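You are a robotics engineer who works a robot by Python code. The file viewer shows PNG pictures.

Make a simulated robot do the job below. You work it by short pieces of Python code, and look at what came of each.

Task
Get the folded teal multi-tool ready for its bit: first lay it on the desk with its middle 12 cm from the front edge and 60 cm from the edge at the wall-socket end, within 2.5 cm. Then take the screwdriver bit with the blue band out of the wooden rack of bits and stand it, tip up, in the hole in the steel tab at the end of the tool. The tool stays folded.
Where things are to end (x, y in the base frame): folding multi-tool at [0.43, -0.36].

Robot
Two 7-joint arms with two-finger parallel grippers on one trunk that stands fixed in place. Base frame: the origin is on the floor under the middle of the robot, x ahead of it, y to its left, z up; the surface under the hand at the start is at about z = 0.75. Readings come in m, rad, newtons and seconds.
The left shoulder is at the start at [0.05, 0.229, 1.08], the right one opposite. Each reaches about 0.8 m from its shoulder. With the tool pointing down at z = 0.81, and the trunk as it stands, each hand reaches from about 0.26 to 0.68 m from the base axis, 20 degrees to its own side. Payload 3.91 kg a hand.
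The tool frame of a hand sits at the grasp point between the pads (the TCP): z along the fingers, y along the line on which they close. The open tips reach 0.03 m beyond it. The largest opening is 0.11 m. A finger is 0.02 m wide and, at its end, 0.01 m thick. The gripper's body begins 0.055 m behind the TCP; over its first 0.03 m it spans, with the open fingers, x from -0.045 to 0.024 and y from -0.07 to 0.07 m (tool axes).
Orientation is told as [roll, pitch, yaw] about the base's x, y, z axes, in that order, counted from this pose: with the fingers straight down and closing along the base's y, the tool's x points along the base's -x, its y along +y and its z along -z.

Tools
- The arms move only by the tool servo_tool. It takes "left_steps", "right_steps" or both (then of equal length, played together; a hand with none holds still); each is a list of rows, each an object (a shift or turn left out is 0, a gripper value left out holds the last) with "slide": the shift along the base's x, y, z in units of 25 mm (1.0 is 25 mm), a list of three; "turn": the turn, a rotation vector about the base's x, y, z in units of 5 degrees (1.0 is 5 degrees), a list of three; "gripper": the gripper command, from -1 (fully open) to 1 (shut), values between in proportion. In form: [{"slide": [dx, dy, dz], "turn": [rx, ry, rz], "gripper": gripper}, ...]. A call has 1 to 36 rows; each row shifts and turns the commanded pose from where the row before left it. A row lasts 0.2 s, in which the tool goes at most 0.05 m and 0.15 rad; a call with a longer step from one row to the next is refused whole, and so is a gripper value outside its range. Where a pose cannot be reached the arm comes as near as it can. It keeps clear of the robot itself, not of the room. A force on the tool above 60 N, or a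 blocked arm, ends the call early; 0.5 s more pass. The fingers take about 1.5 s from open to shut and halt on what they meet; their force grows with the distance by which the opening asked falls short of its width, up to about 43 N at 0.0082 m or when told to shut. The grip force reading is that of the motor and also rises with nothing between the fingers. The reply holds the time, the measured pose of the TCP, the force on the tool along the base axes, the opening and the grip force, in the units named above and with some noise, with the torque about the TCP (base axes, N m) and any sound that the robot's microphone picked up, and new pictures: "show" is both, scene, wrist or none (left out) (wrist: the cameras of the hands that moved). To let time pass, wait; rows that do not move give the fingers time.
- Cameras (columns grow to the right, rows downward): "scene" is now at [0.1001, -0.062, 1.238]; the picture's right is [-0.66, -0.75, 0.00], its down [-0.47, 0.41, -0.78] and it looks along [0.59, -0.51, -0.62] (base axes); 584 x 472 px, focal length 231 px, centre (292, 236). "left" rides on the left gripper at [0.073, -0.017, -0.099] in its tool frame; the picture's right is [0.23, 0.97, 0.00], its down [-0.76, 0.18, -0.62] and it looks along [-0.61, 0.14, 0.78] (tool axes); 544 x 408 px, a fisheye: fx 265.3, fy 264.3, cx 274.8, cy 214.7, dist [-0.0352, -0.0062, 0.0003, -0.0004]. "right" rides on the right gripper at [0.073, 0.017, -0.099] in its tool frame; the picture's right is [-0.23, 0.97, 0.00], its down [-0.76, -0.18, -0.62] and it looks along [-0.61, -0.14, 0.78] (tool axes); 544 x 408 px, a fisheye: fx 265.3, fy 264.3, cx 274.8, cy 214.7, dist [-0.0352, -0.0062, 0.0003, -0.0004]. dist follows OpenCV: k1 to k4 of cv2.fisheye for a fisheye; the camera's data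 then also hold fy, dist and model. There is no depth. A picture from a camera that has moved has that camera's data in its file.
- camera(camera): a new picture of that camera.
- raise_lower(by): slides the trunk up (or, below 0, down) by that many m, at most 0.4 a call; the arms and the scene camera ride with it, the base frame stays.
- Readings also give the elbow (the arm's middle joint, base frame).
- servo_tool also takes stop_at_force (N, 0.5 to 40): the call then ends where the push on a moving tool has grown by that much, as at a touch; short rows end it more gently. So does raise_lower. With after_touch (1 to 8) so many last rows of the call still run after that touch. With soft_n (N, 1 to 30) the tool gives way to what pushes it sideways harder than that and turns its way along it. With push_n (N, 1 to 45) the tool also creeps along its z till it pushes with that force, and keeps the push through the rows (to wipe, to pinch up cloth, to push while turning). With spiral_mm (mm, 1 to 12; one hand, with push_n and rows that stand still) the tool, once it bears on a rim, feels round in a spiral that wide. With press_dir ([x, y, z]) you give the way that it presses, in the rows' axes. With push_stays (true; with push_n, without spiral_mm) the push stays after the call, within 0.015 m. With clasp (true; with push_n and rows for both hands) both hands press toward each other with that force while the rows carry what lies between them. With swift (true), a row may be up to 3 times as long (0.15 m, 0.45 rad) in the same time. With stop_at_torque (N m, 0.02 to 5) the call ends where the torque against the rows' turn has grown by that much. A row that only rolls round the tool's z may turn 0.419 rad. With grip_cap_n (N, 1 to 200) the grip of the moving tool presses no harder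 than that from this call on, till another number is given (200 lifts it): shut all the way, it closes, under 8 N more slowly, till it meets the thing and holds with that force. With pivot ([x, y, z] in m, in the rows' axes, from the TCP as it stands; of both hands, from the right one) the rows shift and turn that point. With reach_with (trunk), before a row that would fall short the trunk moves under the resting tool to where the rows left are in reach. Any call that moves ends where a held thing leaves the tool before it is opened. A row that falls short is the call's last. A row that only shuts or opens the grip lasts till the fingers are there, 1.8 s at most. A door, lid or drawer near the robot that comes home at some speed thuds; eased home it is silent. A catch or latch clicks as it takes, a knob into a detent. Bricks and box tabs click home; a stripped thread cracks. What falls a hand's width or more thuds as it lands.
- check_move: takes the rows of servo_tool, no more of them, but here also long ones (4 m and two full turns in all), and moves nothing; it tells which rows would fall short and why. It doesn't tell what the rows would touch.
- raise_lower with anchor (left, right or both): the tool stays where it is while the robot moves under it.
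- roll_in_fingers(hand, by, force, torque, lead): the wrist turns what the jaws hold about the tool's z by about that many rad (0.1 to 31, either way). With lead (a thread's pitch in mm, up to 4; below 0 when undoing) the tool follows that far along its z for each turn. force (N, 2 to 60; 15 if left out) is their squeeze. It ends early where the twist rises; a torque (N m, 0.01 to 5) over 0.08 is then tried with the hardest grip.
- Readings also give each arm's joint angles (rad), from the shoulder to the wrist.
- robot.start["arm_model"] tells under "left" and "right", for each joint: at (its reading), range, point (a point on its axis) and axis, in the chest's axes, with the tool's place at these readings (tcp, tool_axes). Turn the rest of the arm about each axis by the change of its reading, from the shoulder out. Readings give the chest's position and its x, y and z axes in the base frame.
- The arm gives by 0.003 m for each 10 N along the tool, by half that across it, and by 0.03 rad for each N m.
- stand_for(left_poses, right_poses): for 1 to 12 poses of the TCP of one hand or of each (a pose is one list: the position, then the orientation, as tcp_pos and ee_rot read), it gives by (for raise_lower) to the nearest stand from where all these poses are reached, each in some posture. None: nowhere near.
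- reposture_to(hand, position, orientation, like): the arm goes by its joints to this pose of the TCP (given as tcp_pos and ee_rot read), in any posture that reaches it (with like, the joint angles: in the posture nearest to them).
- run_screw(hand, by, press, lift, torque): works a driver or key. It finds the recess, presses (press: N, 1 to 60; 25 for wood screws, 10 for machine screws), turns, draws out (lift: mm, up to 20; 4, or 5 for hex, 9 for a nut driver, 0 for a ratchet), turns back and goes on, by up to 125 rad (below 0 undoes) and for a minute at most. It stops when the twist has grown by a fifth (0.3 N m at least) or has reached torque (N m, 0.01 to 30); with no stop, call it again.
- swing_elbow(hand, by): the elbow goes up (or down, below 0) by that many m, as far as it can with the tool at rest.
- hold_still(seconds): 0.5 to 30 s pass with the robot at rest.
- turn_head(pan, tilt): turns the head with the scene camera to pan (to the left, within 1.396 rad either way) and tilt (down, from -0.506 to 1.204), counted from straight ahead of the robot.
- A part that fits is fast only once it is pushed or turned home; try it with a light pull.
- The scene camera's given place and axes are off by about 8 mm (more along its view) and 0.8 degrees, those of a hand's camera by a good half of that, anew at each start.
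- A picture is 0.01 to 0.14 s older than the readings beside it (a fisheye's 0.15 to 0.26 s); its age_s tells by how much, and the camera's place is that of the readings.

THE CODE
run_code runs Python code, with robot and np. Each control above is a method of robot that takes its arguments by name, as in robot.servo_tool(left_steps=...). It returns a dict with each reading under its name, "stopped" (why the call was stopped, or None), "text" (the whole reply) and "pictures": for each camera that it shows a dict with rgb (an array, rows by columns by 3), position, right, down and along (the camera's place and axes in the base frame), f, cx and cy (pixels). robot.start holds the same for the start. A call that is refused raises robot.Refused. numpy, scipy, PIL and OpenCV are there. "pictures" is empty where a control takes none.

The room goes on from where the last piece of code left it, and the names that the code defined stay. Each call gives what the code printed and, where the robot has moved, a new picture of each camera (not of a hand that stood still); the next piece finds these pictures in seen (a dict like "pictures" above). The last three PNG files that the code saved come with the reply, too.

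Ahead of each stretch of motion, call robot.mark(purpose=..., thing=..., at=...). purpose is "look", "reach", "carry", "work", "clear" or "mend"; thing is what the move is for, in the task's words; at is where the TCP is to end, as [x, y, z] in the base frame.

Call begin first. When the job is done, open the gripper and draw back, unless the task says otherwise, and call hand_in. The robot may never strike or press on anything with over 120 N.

Request:
begin()

```text
The code runs in /workdir/runs/start0.
time: 0.0
left_tcp_pos: [0.4807, -0.0054, 1.0494]
left_ee_rot: [0.0, -0.001, 0.003]
left_force: [0.6, -0.2, -0.8]
left_moment: [0.0, -0.02, -0.03]
left_gripper_width: 0.1103
left_grasp_force: 0.0
left_joint angles: [1.845, 0.145, -1.445, 1.265, -1.356, 1.806, -1.977]
left_elbow: [0.3458, 0.2543, 1.1647]
right_tcp_pos: [0.2945, -0.44, 0.9885]
right_ee_rot: [0.0, 0.0, 0.004]
right_force: [-0.4, -0.2, -0.2]
right_moment: [-0.03, 0.02, 0.01]
right_gripper_width: 0.11
right_grasp_force: 0.1
right_joint angles: [-0.583, 1.415, 1.023, 2.101, 1.681, -2.011, 0.44]
right_elbow: [0.0406, -0.5382, 1.0475]
trunk travel left (down, up): [-0.3, 0.203]
chest position: [0.0005, -0.0015, 1.0801]
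chest axes: [[1.0, 0.0002, 0.0], [-0.0002, 1.0, 0.0], [0.0, 0.0, 1.0]]
head pan, tilt: [-0.719, 0.675]
at 0 s; pictures: scene, right, left
```

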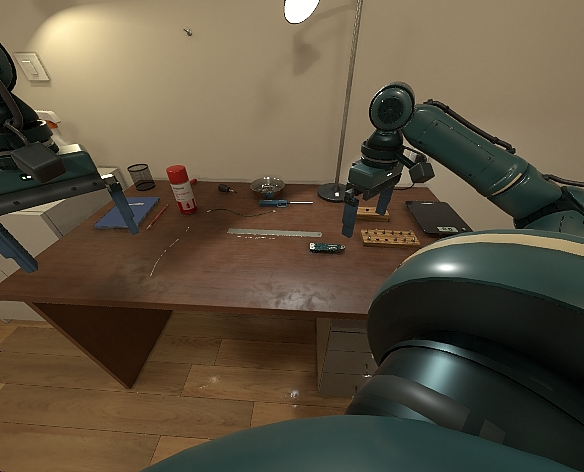

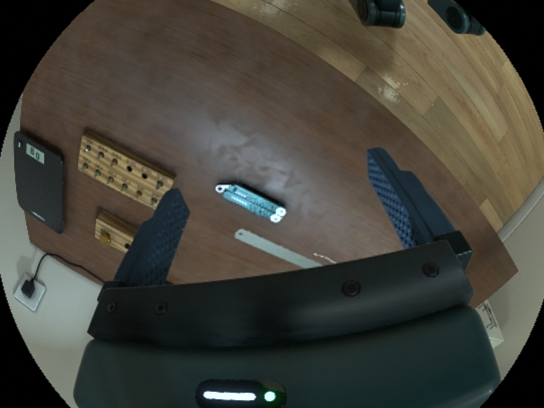

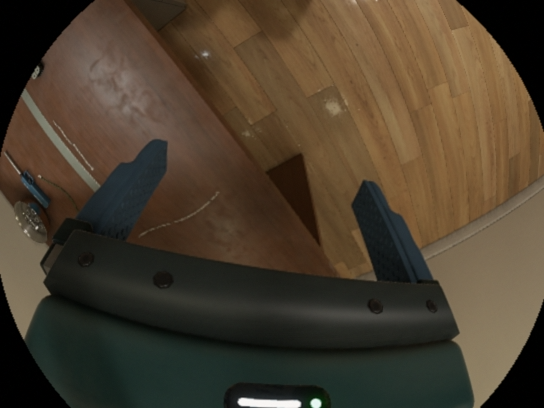

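```python
import numpy as np, cv2
from PIL import Image
S=robot.start
print(S.keys())
for k,p in S['pictures'].items():
    print(k,{kk:(v if kk!='rgb' else v.shape) for kk,v in p.items()})
print(S['arm_model'])
def crop(p,box,scale,name):
    im=Image.fromarray(p['rgb']).crop(box)
    im=im.resize((im.width*scale,im.height*scale),Image.BICUBIC)
    im.save(name)
crop(S['pictures']['scene'],(200,150,500,330),4,'a.png')
crop(S['pictures']['right'],(0,90,320,320),4,'b.png')
```

```text
dict_keys(['stopped', 'text', 'time', 'left_tcp_pos', 'left_ee_rot', 'left_force', 'left_moment', 'left_gripper_width', 'left_grasp_force', 'left_joint angles', 'left_elbow', 'right_tcp_pos', 'right_ee_rot', 'right_force', 'right_moment', 'right_gripper_width', 'right_grasp_force', 'right_joint angles', 'right_elbow', 'trunk travel left (down, up)', 'chest position', 'chest axes', 'head pan, tilt', 'pictures', 'arm_model'])
scene {'position': array([ 0.1001, -0.062 ,  1.238 ]), 'right': array([-0.6587, -0.7524,  0.    ]), 'down': array([-0.4703,  0.4117, -0.7806]), 'along': array([ 0.5874, -0.5142, -0.625 ]), 'f': 231.4, 'cx': 292.0, 'cy': 236.0, 'age_s': 0.041, 'rgb': (472, 584, 3)}
right {'position': array([ 0.2222, -0.4237,  1.0865]), 'right': array([2.256e-01, 9.743e-01, 8.000e-04]), 'down': array([ 0.7616, -0.1768,  0.6234]), 'along': array([ 0.6075, -0.1401, -0.7819]), 'f': 265.3, 'cx': 274.8, 'cy': 214.7, 'fy': 264.3, 'dist': array([-0.0352, -0.0062,  0.0003, -0.0004]), 'model': 'fisheye', 'age_s': 0.16, 'rgb': (408, 544, 3)}
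left {'position': array([ 0.4073, -0.0221,  1.1491]), 'right': array([-2.273e-01,  9.738e-01, -8.000e-04]), 'down': array([0.761 , 0.1781, 0.6238]), 'along': array([ 0.6076,  0.1411, -0.7816]), 'f': 265.3, 'cx': 274.8, 'cy': 214.7, 'fy': 264.3, 'dist': array([-0.0352, -0.0062,  0.0003, -0.0004]), 'model': 'fisheye', 'age_s': 0.236, 'rgb': (408, 544, 3)}
{'left': {'at': [1.84534, 0.14486, -1.44513, 1.26484, -1.3556, 1.80589, -1.97798], 'range': [[-1.15192, 2.96706], [-0.40143, 2.56563], [-2.56563, 2.56563], [0.03491, 2.51327], [-2.86234, 2.86234], [-2.00713, 2.00713], [-3.00197, 3.00197]], 'point': [[0.05, 0.1646, 0.0], [0.05, 0.229, 0.0], [0.1386, 0.2424, 0.0249], [0.3473, 0.2541, 0.0864], [0.4019, 0.1771, 0.1129], [0.4807, -0.005, 0.1604], [0.4807, -0.005, 0.1054]], 'axis': [[0.0, -1.0, 0.0], [-0.2711, 0.0, 0.9626], [-0.9525, -0.1444, -0.2683], [0.2864, -0.1241, -0.95], [-0.386, 0.8926, -0.2329], [0.9178, 0.397, 0.0001], [-0.0001, -0.0001, 1.0]], 'slides': [False, False, False, False, False, False, False], 'tcp': [0.4807, -0.005, -0.0296], 'tool_axes': [[-1.0, -0.0011, -0.0001], [-0.0011, 1.0, 0.0001], [0.0001, 0.0001, -1.0]]}, 'right': {'at': [-0.58329, 1.41529, 1.02311, 2.1005, 1.68128, -2.0101, 0.43912], 'range': [[-1.15192, 2.96706], [-0.40143, 2.56563], [-2.56563, 2.56563], [0.03491, 2.51327], [-2.86234, 2.86234], [-2.00713, 2.00713], [-3.00197, 3.00197]], 'point': [[0.05, -0.1646, 0.0], [0.05, -0.229, 0.0], [0.0421, -0.3209, -0.012], [0.0415, -0.5379, -0.0317], [0.1278, -0.5193, 0.0111], [0.2949, -0.4408, 0.0979], [0.2948, -0.4407, 0.0429]], 'axis': [[0.0, -1.0, 0.0], [-0.8347, 0.0, 0.5508], [-0.0853, -0.9879, -0.1293], [-0.4293, -0.0806, 0.8996], [0.819, 0.3851, 0.4254], [0.4258, -0.9048, -0.0005], [-0.0001, 0.0005, -1.0]], 'slides': [False, False, False, False,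 False, False, False], 'tcp': [0.2948, -0.4407, -0.0921], 'tool_axes': [[-1.0, -0.0008, 0.0001], [-0.0008, 1.0, 0.0005], [-0.0001, 0.0005, -1.0]]}}
at 0 s; pictures: a.png, b.png
```

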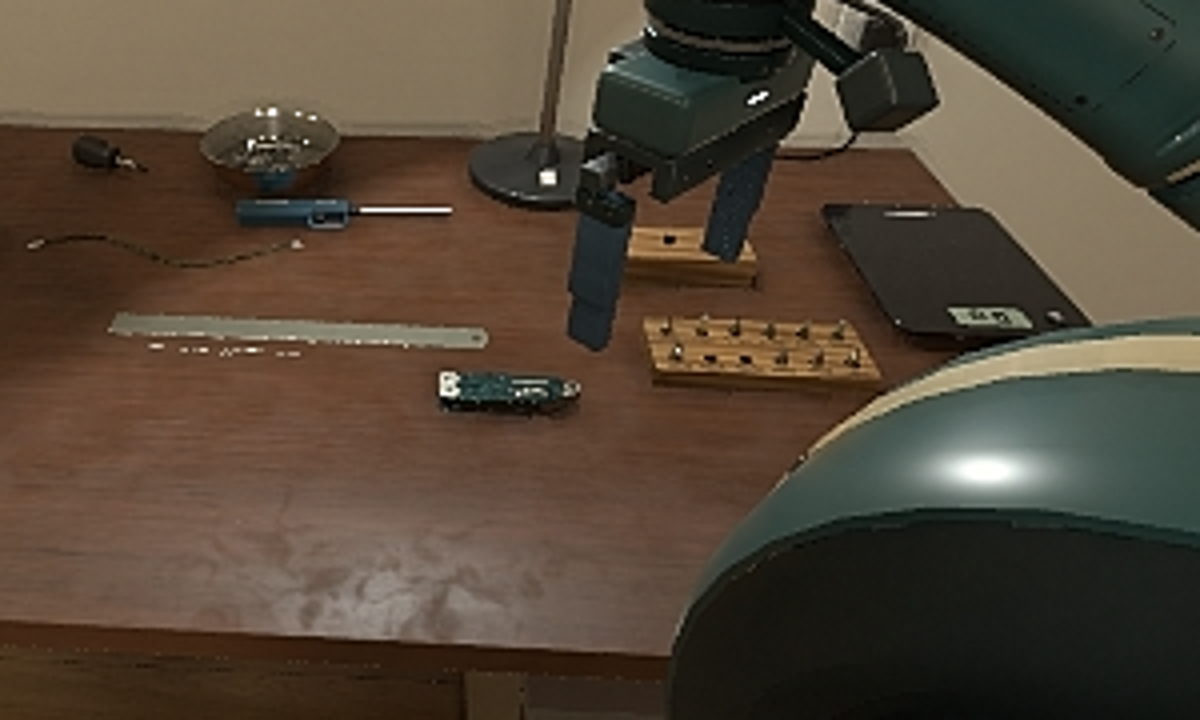

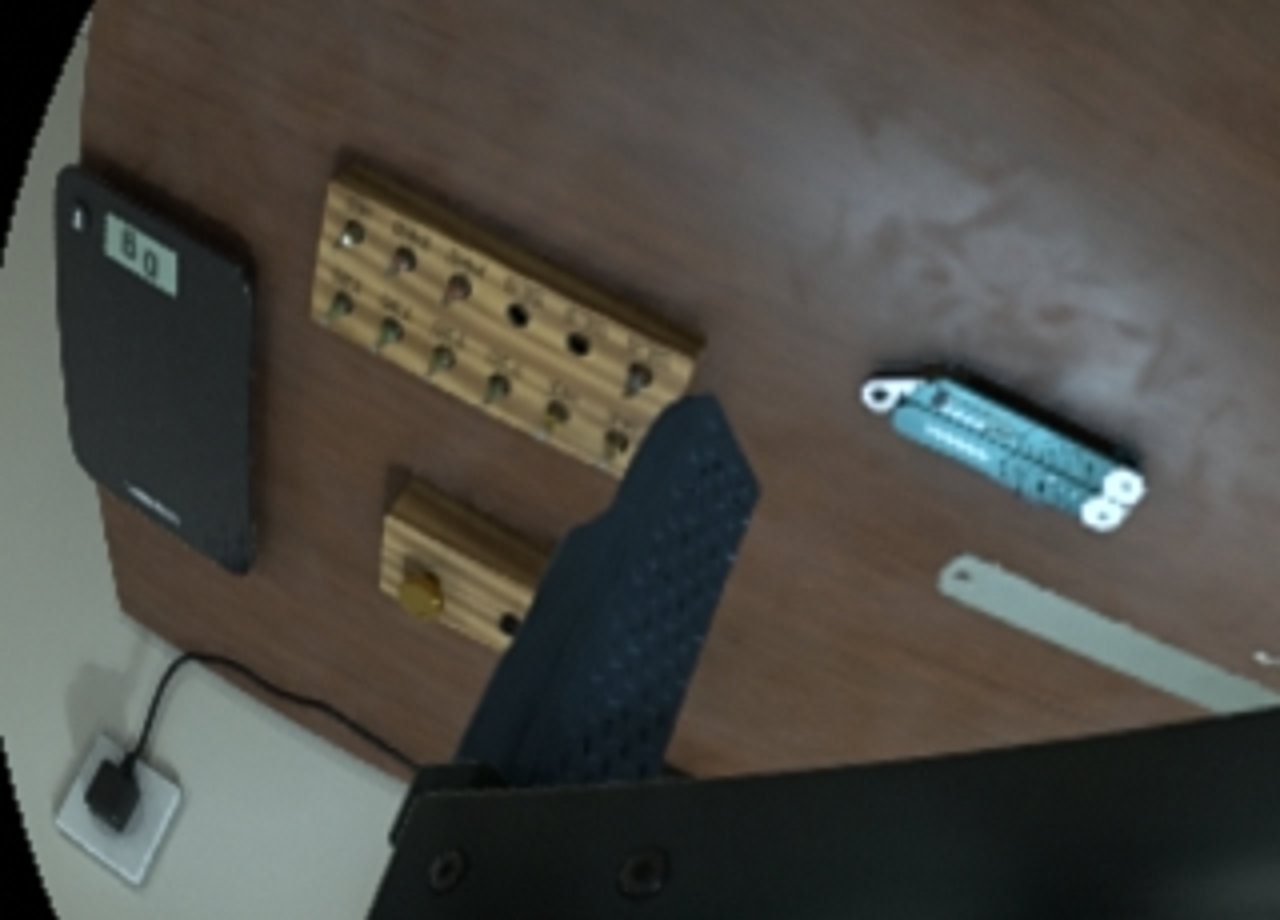

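```python
from scipy.spatial.transform import Rotation as Rot
def Rm(p): return np.stack([p['right'],p['down'],p['along']],1)
def proj(p,P):
    P=np.asarray(P,float); sh=P.shape[:-1]
    q=(P.reshape(-1,3)-p['position'])@Rm(p)
    if p.get('model')=='fisheye':
        r=np.hypot(q[:,0],q[:,1]); th=np.arctan2(r,q[:,2]); k=p['dist']
        td=th*(1+k[0]*th**2+k[1]*th**4+k[2]*th**6+k[3]*th**8)
        s=td/np.maximum(r,1e-12)
        uv=np.stack([p['f']*q[:,0]*s+p['cx'],p['fy']*q[:,1]*s+p['cy']],1)
    else:
        uv=np.stack([p['f']*q[:,0]/q[:,2]+p['cx'],p['f']*q[:,1]/q[:,2]+p['cy']],1)
        uv[q[:,2]<=0]=-1e4
    return uv.reshape(sh+(2,))
def ray(p,u,v):
    if p.get('model')=='fisheye':
        x=(u-p['cx'])/p['f']; y=(v-p['cy'])/p['fy']; td=np.hypot(x,y); k=p['dist']; th=td
        for i in range(20):
            th=td/(1+k[0]*th**2+k[1]*th**4+k[2]*th**6+k[3]*th**8)
        d=np.array([x/td*np.sin(th),y/td*np.sin(th),np.cos(th)])
    else:
        d=np.array([(u-p['cx'])/p['f'],(v-p['cy'])/p['f'],1.])
    d=Rm(p)@d
    return d/np.linalg.norm(d)
def onz(p,u,v,z):
    d=ray(p,u,v); return p['position']+d*(z-p['position'][2])/d[2]
def tri(obs):
    A=np.zeros((3,3)); b=np.zeros(3)
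    for p,u,v in obs:
        d=ray(p,u,v); M=np.eye(3)-np.outer(d,d); A+=M; b+=M@p['position']
    X=np.linalg.solve(A,b)
    return X,[np.round(proj(p,X)-[u,v],1) for p,u,v in obs]
def ortho(p,x0,x1,y0,y1,z,res,name=None,grid=0.05,gain=1.0):
    # picture: up = +x, left = +y
    xs=np.arange(x1,x0,-res); ys=np.arange(y1,y0,-res)
    Y,X=np.meshgrid(ys,xs)
    uv=proj(p,np.stack([X,Y,np.full_like(X,z)],-1)).astype(np.float32)
    im=cv2.remap(p['rgb'],uv[...,0],uv[...,1],cv2.INTER_CUBIC)
    im=np.clip(im.astype(float)*gain,0,255).astype(np.uint8)
    if grid:
        for x in np.arange(np.ceil(x0/grid)*grid,x1,grid):
            r=int(round((x1-x)/res)); cv2.line(im,(0,r),(12,r),(255,255,0),1); cv2.putText(im,'%.3f'%x,(14,r+4),0,0.4,(255,255,0),1)
            for y in np.arange(np.ceil(y0/grid)*grid,y1,grid):
                c=int(round((y1-y)/res)); cv2.drawMarker(im,(c,r),(255,255,0),cv2.MARKER_CROSS,5,1)
        for y in np.arange(np.ceil(y0/grid)*grid,y1,grid):
            c=int(round((y1-y)/res)); cv2.putText(im,'%.3f'%y,(c-22,12),0,0.4,(255,255,0),1)
    if name: Image.fromarray(im).save(name)
    return im
P0=S['pictures']
ortho(P0['scene'],-0.1,1.3,-1.3,0.4,0.75,0.0015,'a.png',0.1,1.5)
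ortho(P0['right'],-0.1,1.3,-1.3,0.4,0.75,0.0015,'b.png',0.1,1.5)
ortho(P0['left'],-0.1,1.3,-1.3,0.4,0.75,0.0015,'c.png',0.1,1.5)
```

```text
at 0 s; pictures: a.png, b.png, c.png
```

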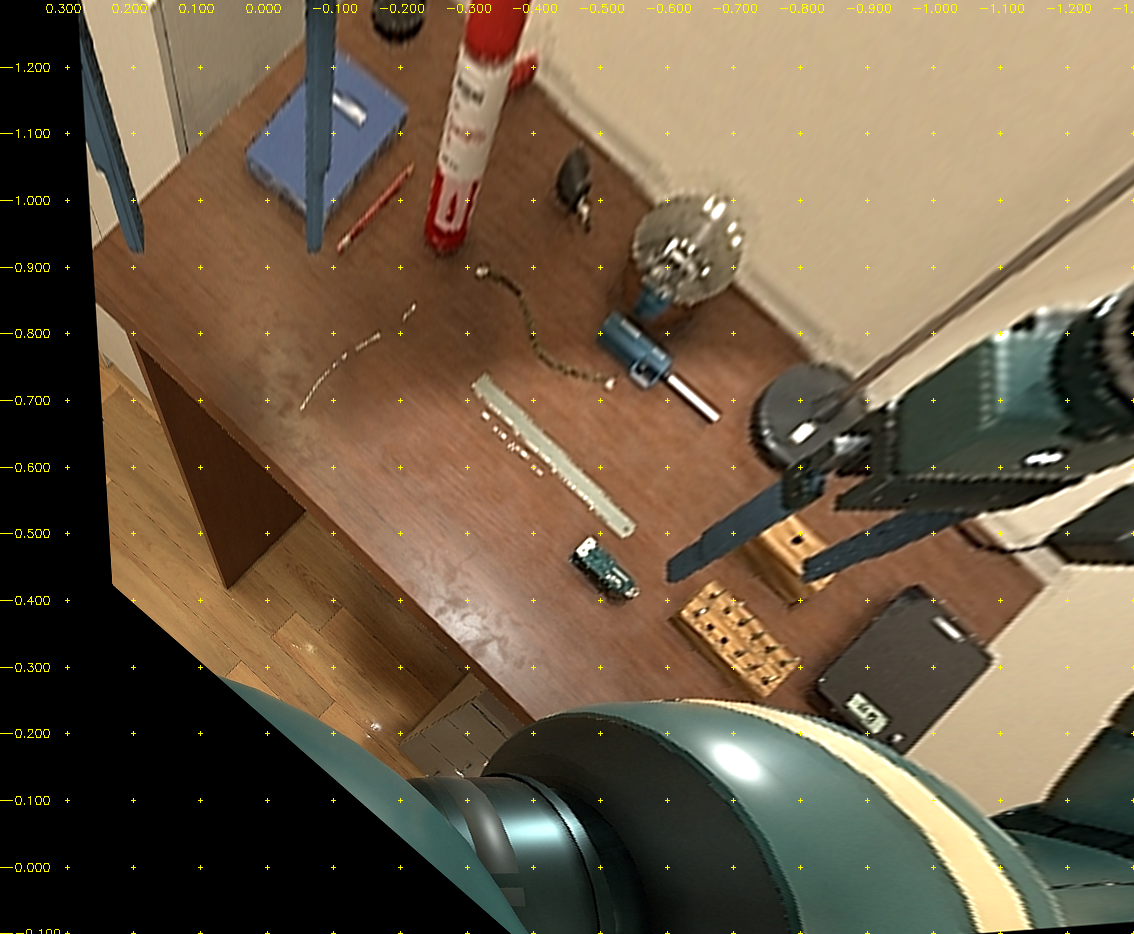

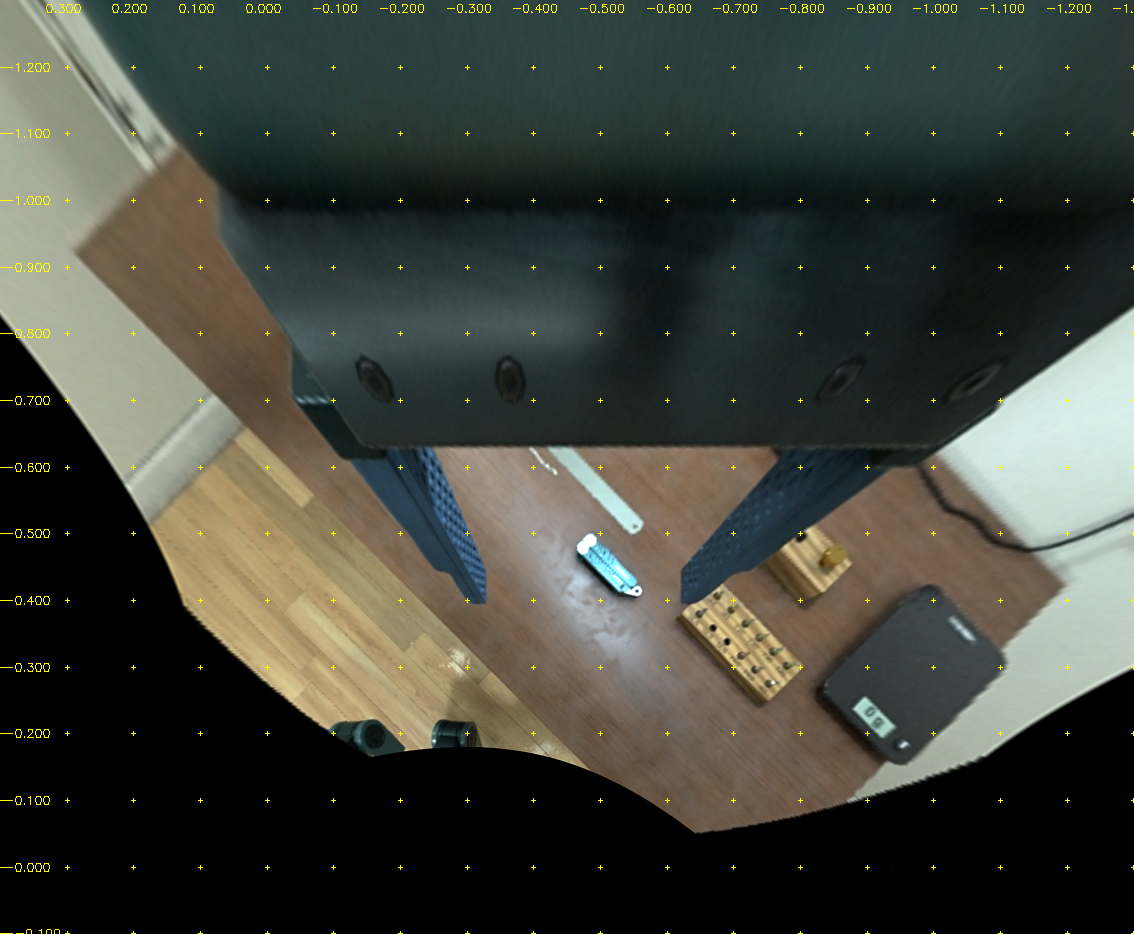

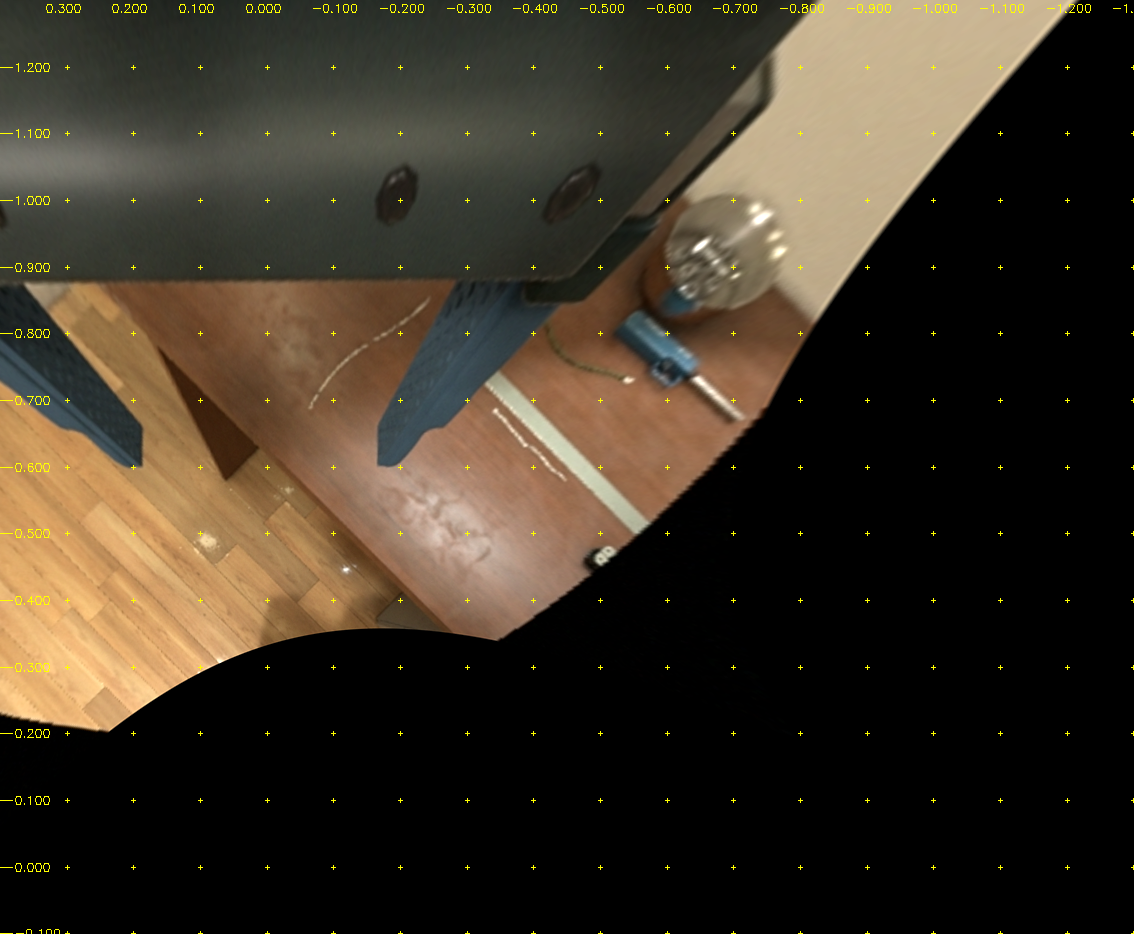

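```python
def snap(cam,n=6):
    ps=[robot.camera(camera=cam)['pictures'][cam] for i in range(n)]
    p=dict(ps[-1]); 
    p['rgbf']=np.mean([q['rgb'].astype(np.float32) for q in ps],0)
    p['rgb']=np.clip(p['rgbf']+0.5,0,255).astype(np.uint8)
    for k in ['position','right','down','along']:
        p[k]=np.mean([q[k] for q in ps],0)
    return p
def crop(p,box,scale,name,gain=1.0,gamma=1.0,ticks=10):
    a=p.get('rgbf',p['rgb']).astype(np.float32)[box[1]:box[3],box[0]:box[2]]
    a=cv2.resize(a,None,fx=scale,fy=scale,interpolation=cv2.INTER_CUBIC)
    a=np.clip(a*gain/255,0,1)**gamma*255
    a=np.ascontiguousarray(a.astype(np.uint8))
    if ticks:
        for u in range(int(np.ceil(box[0]/ticks))*ticks,box[2],ticks):
            c=int((u-box[0]+0.5)*scale); cv2.line(a,(c,0),(c,6),(255,255,0),1); cv2.putText(a,str(u),(c-12,18),0,0.4,(255,255,0),1)
        for v in range(int(np.ceil(box[1]/ticks))*ticks,box[3],ticks):
            r=int((v-box[1]+0.5)*scale); cv2.line(a,(0,r),(6,r),(255,255,0),1); cv2.putText(a,str(v),(8,r+4),0,0.4,(255,255,0),1)
    if name: Image.fromarray(a).save(name)
    return a
r0=snap('right'); s0=snap('scene')
crop(r0,(70,120,190,220),10,'a.png',1.5)
crop(r0,(205,165,305,235),12,'b.png',1.0)
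crop(s0,(300,215,430,265),10,'c.png',1.5)
print(robot.camera(camera='right')['text'])
```

```text
taken
at 0 s; pictures: a.png, b.png, c.png
```

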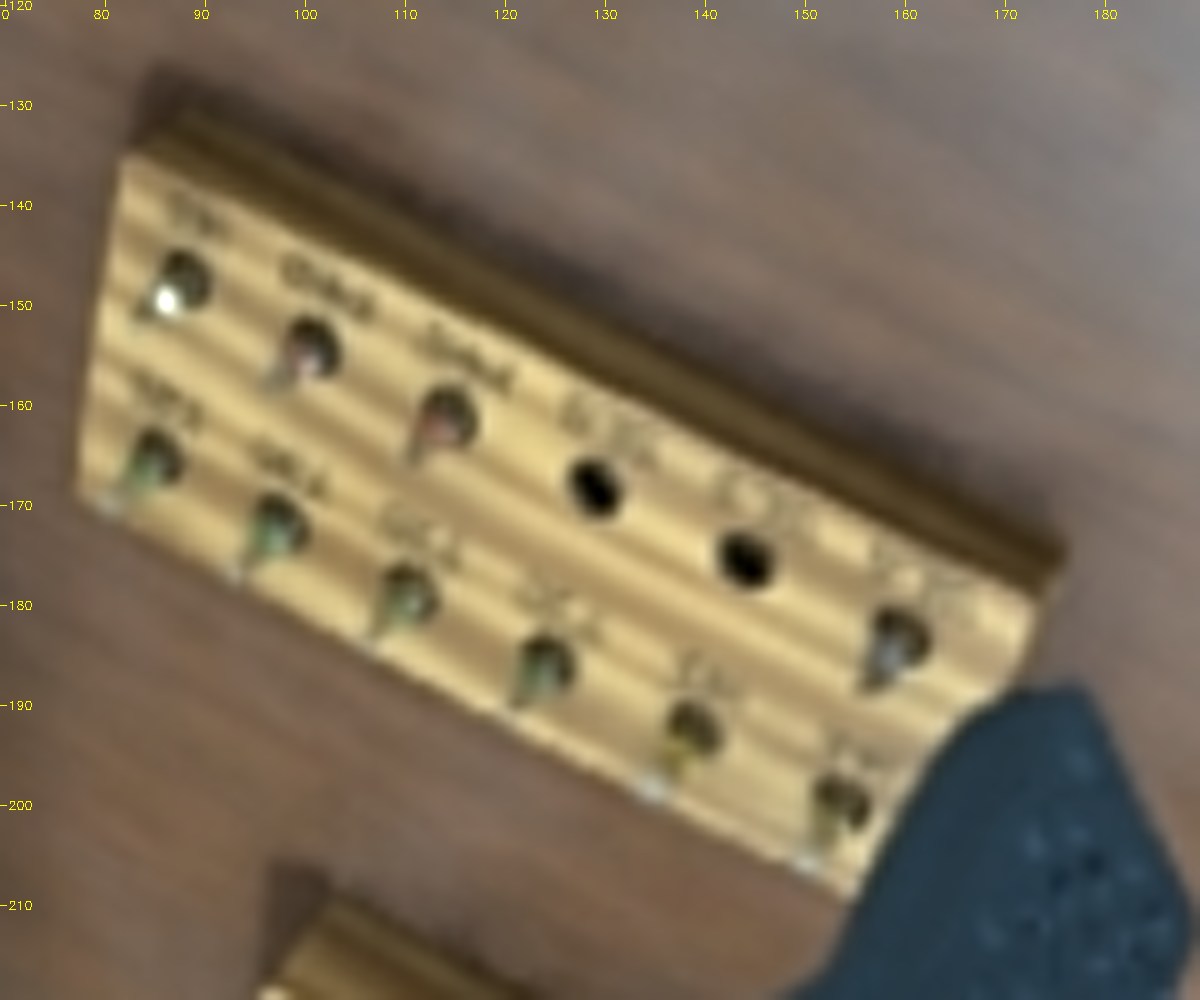

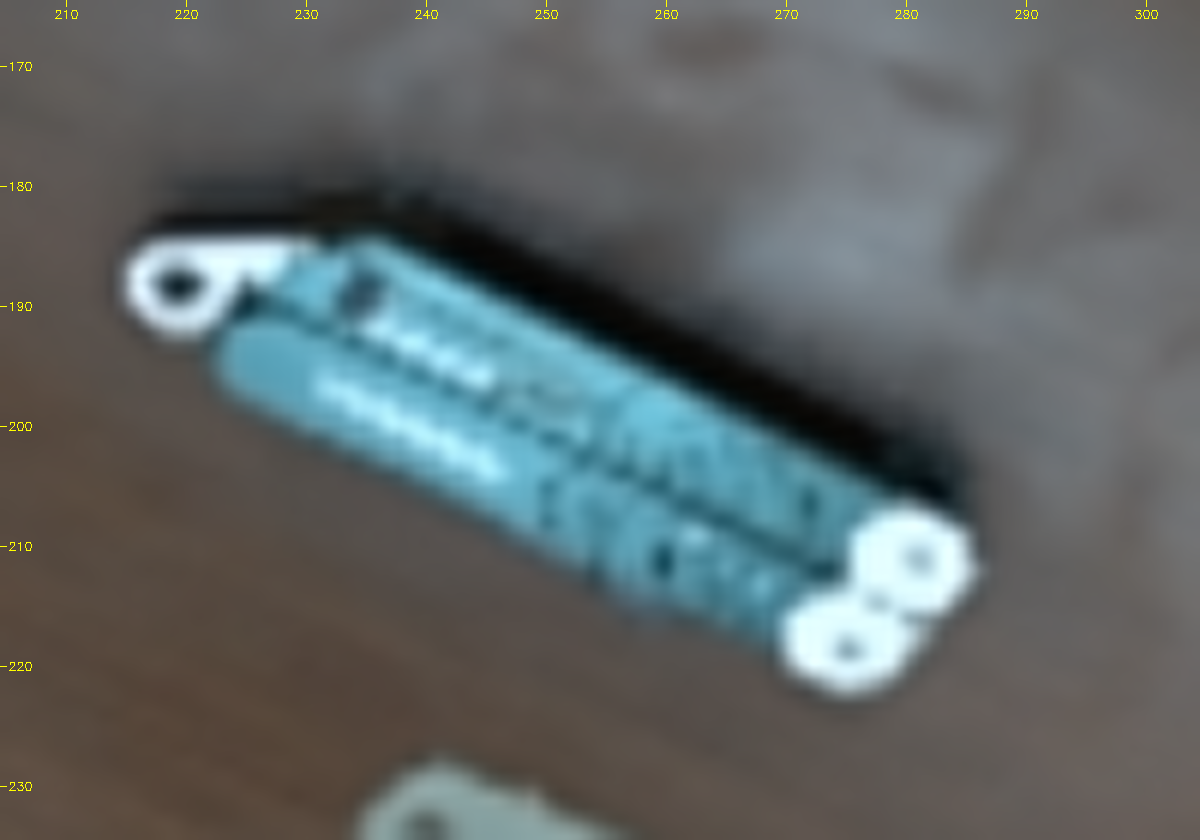

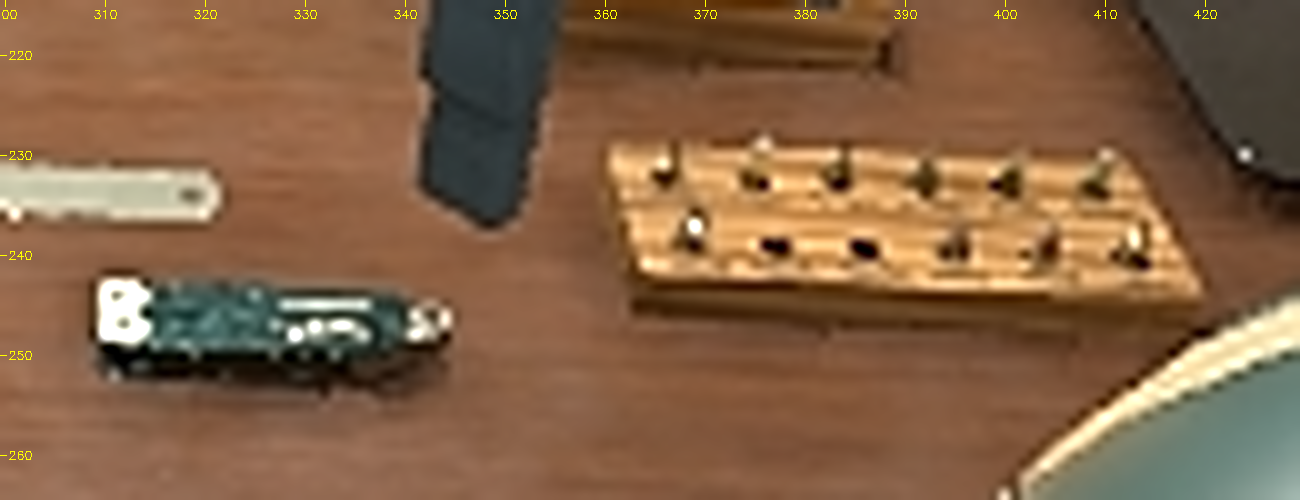

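```python
np.set_printoptions(precision=4,suppress=True)
for n,a,b in [('tab',(219.3,188.3),(341.6,246.5)),('piv1',(281,211),(312,246.8)),('piv2',(275.2,218.5),(311.2,244)),('ruler hole',(240.2,233.5),(318.5,234)),('hole2',(144,175.5),(377,239.1)),('hole3',(129,168.3),(385.8,239.3)),('corner',(82,135.2),(419.5,243.6)),('corner',(173,179.6),(363,241.8))]:
    print(n,*tri([(r0,*a),(s0,*b)]))
for z in (0.75,0.765):
    print(z,[onz(r0,*a,z) for a in [(219.3,188.3),(281,211),(275.2,218.5),(159.5,183.5),(144,175.5),(129,168.3),(153.5,199.8)]])
ortho(r0,0.38,0.52,-0.58,-0.43,0.765,0.0002,'a.png',0.02)
```

```text
tab [ 0.4219 -0.5602  0.7369] [array([0.1, 0.3]), array([0.1, 0.1])]
piv1 [ 0.4732 -0.4718  0.7548] [array([-0.2, -0.8]), array([-0.2, -0.4])]
piv2 [ 0.4902 -0.4852  0.7486] [array([-0.2, -1.2]), array([-0.3, -0.5])]
ruler hole [ 0.5259 -0.559   0.7302] [array([-0.1, -0.8]), array([-0.2, -0.4])]
hole2 [ 0.3631 -0.6745  0.7422] [array([0.4, 0.8]), array([0.4, 0.2])]
hole3 [ 0.3421 -0.6949  0.7433] [array([0.7, 0.9]), array([0.6, 0.2])]
corner [ 0.2526 -0.7449  0.7551] [array([1.8, 0.9]), array([ 1.3, -0.1])]
corner [ 0.3854 -0.6269  0.7421] [array([0.5, 1. ]), array([0.5, 0.3])]
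0.75 [array([ 0.4139, -0.555 ,  0.75  ]), array([ 0.4785, -0.4726,  0.75  ]), array([ 0.4916, -0.4852,  0.75  ]), array([ 0.3799, -0.6486,  0.75  ]), array([ 0.3584, -0.669 ,  0.75  ]), array([ 0.3379, -0.69  ,  0.75  ]), array([ 0.4062, -0.6753,  0.75  ])]
0.765 [array([ 0.4054, -0.5492,  0.765 ]), array([ 0.467 , -0.4704,  0.765 ]), array([ 0.4796, -0.4824,  0.765 ]), array([ 0.3729, -0.6386,  0.765 ]), array([ 0.3523, -0.658 ,  0.765 ]), array([ 0.3327, -0.6781,  0.765 ]), array([ 0.398 , -0.6641,  0.765 ])]
at 0 s; pictures: a.png
```

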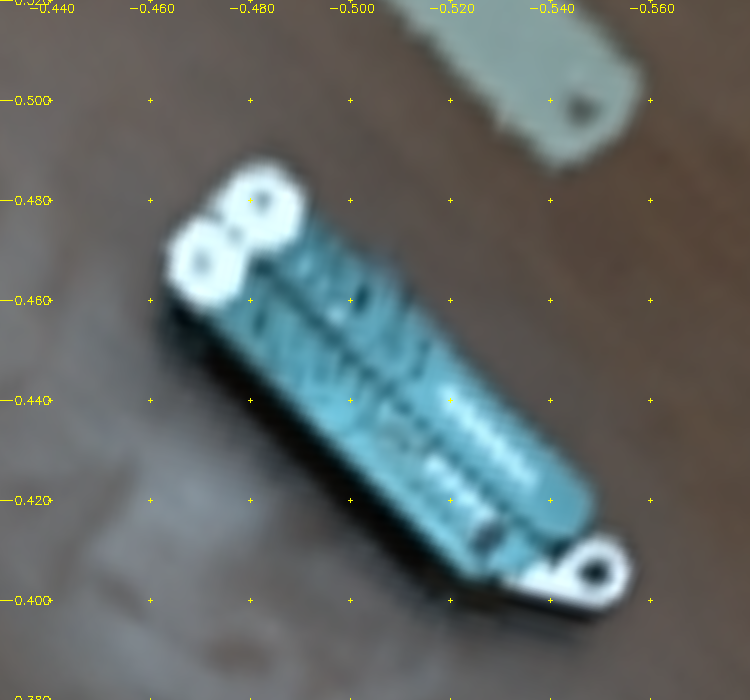

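```python
R0=np.diag([-1.,1.,-1.])
def Rtool(rpy): return Rot.from_euler('xyz',rpy).as_matrix()@R0
def gw(w): return float(np.clip(1-w/0.055,-1,1))
last=dict(S)
cmd={'p':np.array(S['right_tcp_pos'],float),'R':Rtool(S['right_ee_rot']),'g':-1.0}
def prof(n):
    t=np.linspace(0,1,n+1); return 0.5-0.5*np.cos(np.pi*t)
def rows_to(p,R=None,w=None,n=None,via=None,vmax=0.04,rmax=0.12,start=None):
    st=start or cmd
    p=np.array(p,float); R=st['R'] if R is None else R
    rv=Rot.from_matrix(R@st['R'].T).as_rotvec()
    ctrl=[st['p']]+([np.array(v,float) for v in via] if via is not None else [])+[p]
    def bez(s):
        c=list(ctrl)
        while len(c)>1: c=[a*(1-s)+b*s for a,b in zip(c[:-1],c[1:])]
        return c[0]
    ss=np.linspace(0,1,200); pts=np.array([bez(s) for s in ss]); L=np.r_[0,np.cumsum(np.linalg.norm(np.diff(pts,axis=0),axis=1))]
    if n is None: n=max(2,int(np.ceil(max(L[-1]/vmax,np.linalg.norm(rv)/rmax)*np.pi/2)))
    s=prof(n)
    if L[-1]>1e-9: Pp=np.array([bez(np.interp(x*L[-1],L,ss)) for x in s])
    else: Pp=np.array([p]*(n+1))
    rows=[]
    for i in range(n):
        r={'slide':((Pp[i+1]-Pp[i])/0.025).tolist(),'turn':(rv*(s[i+1]-s[i])/np.radians(5)).tolist()}
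        if w is not None: r['gripper']=float(st['g']+(gw(w)-st['g'])*min(1,(i+1)/max(1,n-1)))
        rows.append(r)
    return rows,{'p':p,'R':R,'g':gw(w) if w is not None else st['g']}
def show(r):
    print({k:(np.round(r[k],4).tolist() if k!='stopped' else r[k]) for k in ['time','right_tcp_pos','right_ee_rot','right_force','right_moment','right_gripper_width','right_grasp_force','right_joint angles','chest position','stopped'] if k in r})
def go(p,R=None,w=None,n=None,via=None,vmax=0.04,rmax=0.12,**kw):
    global last,cmd
    rows,e=rows_to(p,R,w,n,via,vmax,rmax)
    last=robot.servo_tool(right_steps=rows,**kw); cmd=e; show(last); return last
yaw=np.radians(47)
rows,e=rows_to([0.442,-0.510,0.86],Rtool([0,0,yaw]),0.065)
rows2,e2=rows_to([0.442,-0.510,0.783],start=e)
rows3,e3=rows_to([0.43,-0.36,0.783],via=[[0.442,-0.51,0.85],[0.43,-0.36,0.85]],start=e2)
print(len(rows),len(rows2),len(rows3))
print(robot.check_move(right_steps=rows+rows2+rows3)['text'])
for y in (47,0,-43):
    print(y,robot.stand_for(right_poses=[[0.373,-0.639,0.80,0,0,np.radians(y)],[0.395,-0.40,0.79,0,0,np.radians(y)]]))
```

```text
11 4 8
every row is in reach
47 {'stopped': None, 'text': 'by: -0.1', 'by': -0.1, 'pictures': {}}
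0 {'stopped': None, 'text': 'by: -0.1', 'by': -0.1, 'pictures': {}}
-43 {'stopped': None, 'text': 'by: -0.1', 'by': -0.1, 'pictures': {}}
at 0 s; pictures: scene
```

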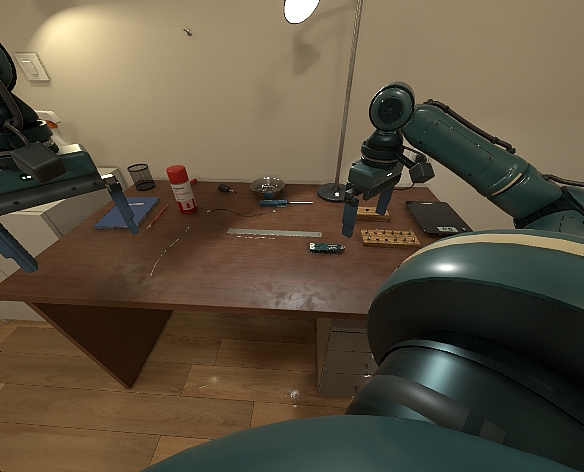

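```python
def long_rows(poses,start=None):
    st=start or cmd; p=st['p']; R=st['R']; out=[]
    for q,y in poses:
        q=np.array(q,float); Rn=Rtool([0,0,np.radians(y)]) if np.isscalar(y) else y
        out.append({'slide':((q-p)/0.025).tolist(),'turn':(Rot.from_matrix(Rn@R.T).as_rotvec()/np.radians(5)).tolist()}); p=q; R=Rn
    return out
for y in (77,47,17,-13,-43,-73):
    pp=[([0.442,-0.51,0.86],47),([0.442,-0.51,0.783],47),([0.442,-0.51,0.82],47),([0.43,-0.36,0.82],47),([0.43,-0.36,0.783],47),([0.43,-0.36,0.85],47),([0.373,-0.639,0.85],y),([0.373,-0.639,0.80],y),([0.373,-0.639,0.85],y),([0.395,-0.40,0.85],y),([0.395,-0.40,0.79],y)]
    print(y,robot.check_move(right_steps=long_rows(pp))['text'])
```

```text
77 every row is in reach
47 every row is in reach
17 every row is in reach
-13 every row is in reach
-43 every row is in reach
-73 every row is in reach
at 0 s; pictures: scene
```

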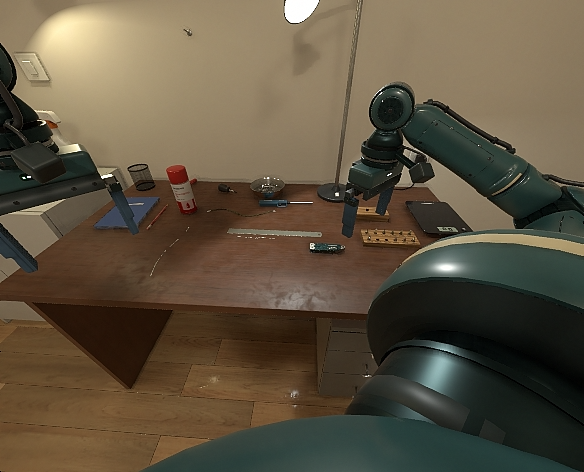

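```python
views={}
def rec(name,n=6):
    p=snap('right',n); p['tcp']=np.array(last['right_tcp_pos']); p['Rt']=Rtool(last['right_ee_rot']); p['w']=last['right_gripper_width']; p['cmd']=dict(cmd)
    views[name]=p; return p
r0['tcp']=np.array(S['right_tcp_pos']); r0['Rt']=Rtool(S['right_ee_rot']); r0['w']=0.11; r0['cmd']=dict(cmd); views['start']=r0
robot.mark(purpose='reach',thing='folding multi-tool',at=[0.442,-0.510,0.783])
go([0.442,-0.510,0.855],Rtool([0,0,yaw]),0.065,via=[[0.43,-0.505,0.95]])
r1=rec('hover')
crop(r1,(180,90,380,290),5,'a.png',ticks=20)
```

```text
{'time': 2.7, 'right_tcp_pos': [0.4421, -0.5111, 0.8554], 'right_ee_rot': [0.002, 0.002, 0.819], 'right_force': [-0.1, -0.8, 0.4], 'right_moment': [0.01, 0.01, 0.02], 'right_gripper_width': 0.0653, 'right_grasp_force': 0.0, 'right_joint angles': [-0.937, 1.934, 0.593, 1.442, 1.845, -1.239, -0.738], 'chest position': [-0.0001, -0.0003, 1.0802], 'stopped': None}
at 3 s; pictures: scene, right, a.png
```

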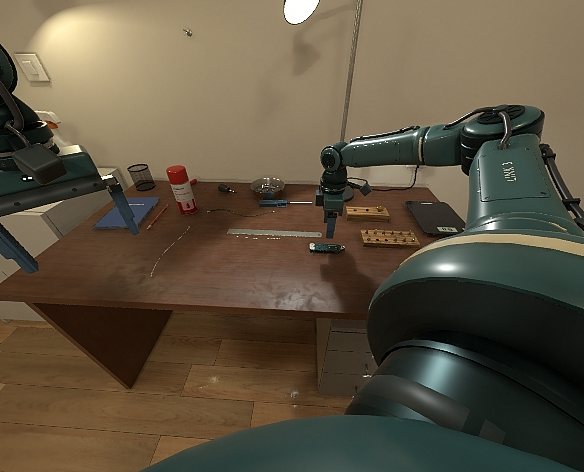

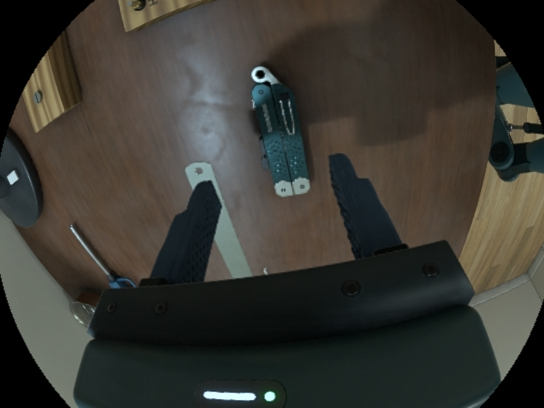

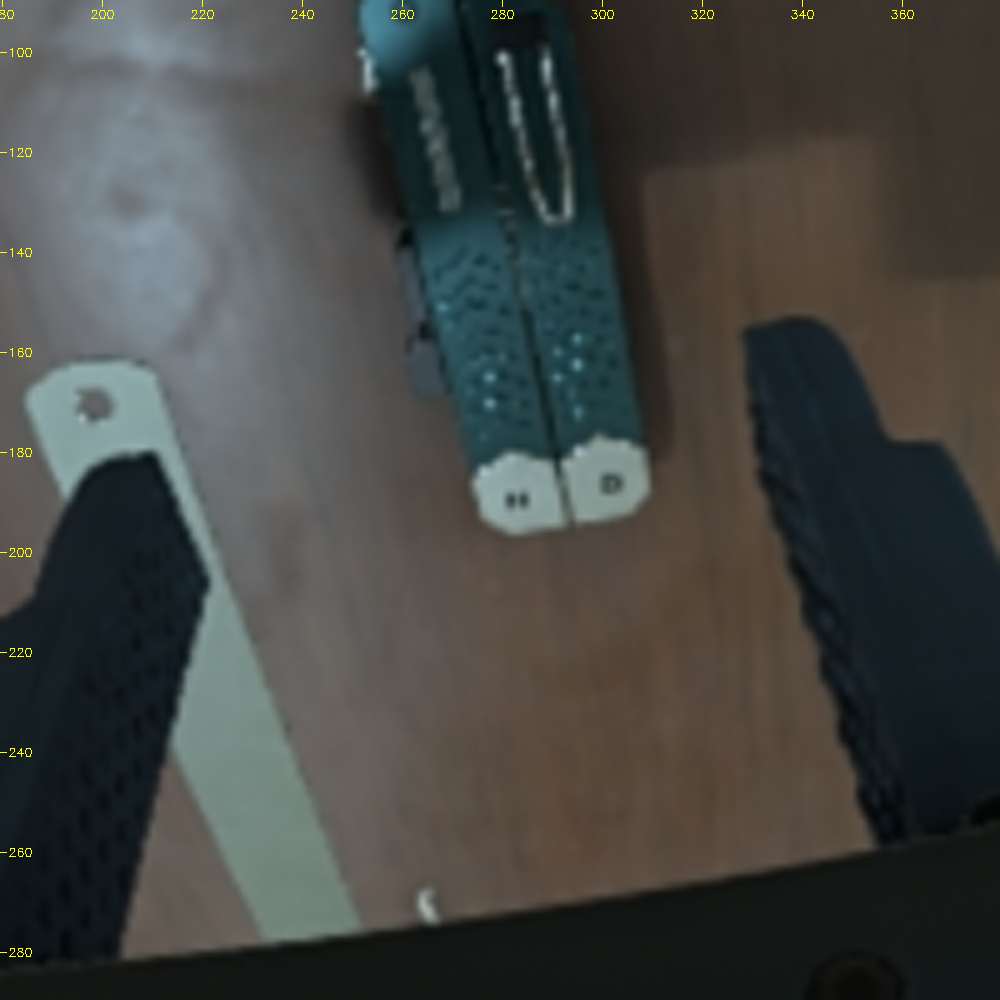

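```python
crop(r1,(235,55,315,135),12,'a.png',1.3,0.8)
s1=snap('scene')
for n,a,b in [('tab',(219.3,188.3),(260,74.3)),('piv1',(281,211),(301.9,186.3)),('piv2',(275.2,218.5),(283,189.6)),('ruler hole',(240.2,233.5),(198.3,170.5))]:
    print(n,*tri([(r0,*a),(r1,*b)]))
ortho(r1,0.38,0.52,-0.58,-0.43,0.765,0.00016,'b.png',0.02,1.5)
crop(r1,(110,0,230,50),10,'c.png',1.5,0.8)
for k,p in views.items():
    print(k,p['Rt'].T@(p['position']-p['tcp']),(p['Rt'].T@Rm(p)).T)
```

```text
tab [ 0.4078 -0.5492  0.7626] [array([0.8, 0.5]), array([-0.4, -1.9])]
piv1 [ 0.4666 -0.4699  0.7669] [array([0.3, 0.5]), array([ 0.1, -1. ])]
piv2 [ 0.4775 -0.4816  0.7686] [array([0.2, 0.3]), array([ 0.1, -0.8])]
ruler hole [ 0.5081 -0.5499  0.7547] [array([0.3, 0.5]), array([ 0.1, -1.2])]
start [ 0.0722  0.0166 -0.098 ] [[-0.2295  0.9734 -0.0008]
 [-0.7609 -0.1798 -0.6234]
 [-0.6069 -0.1425  0.7819]]
hover [ 0.0729  0.0148 -0.0983] [[-0.2282  0.9736 -0.0005]
 [-0.7603 -0.1785 -0.6245]
 [-0.6081 -0.1421  0.781 ]]
at 3 s; pictures: a.png, b.png, c.png
```

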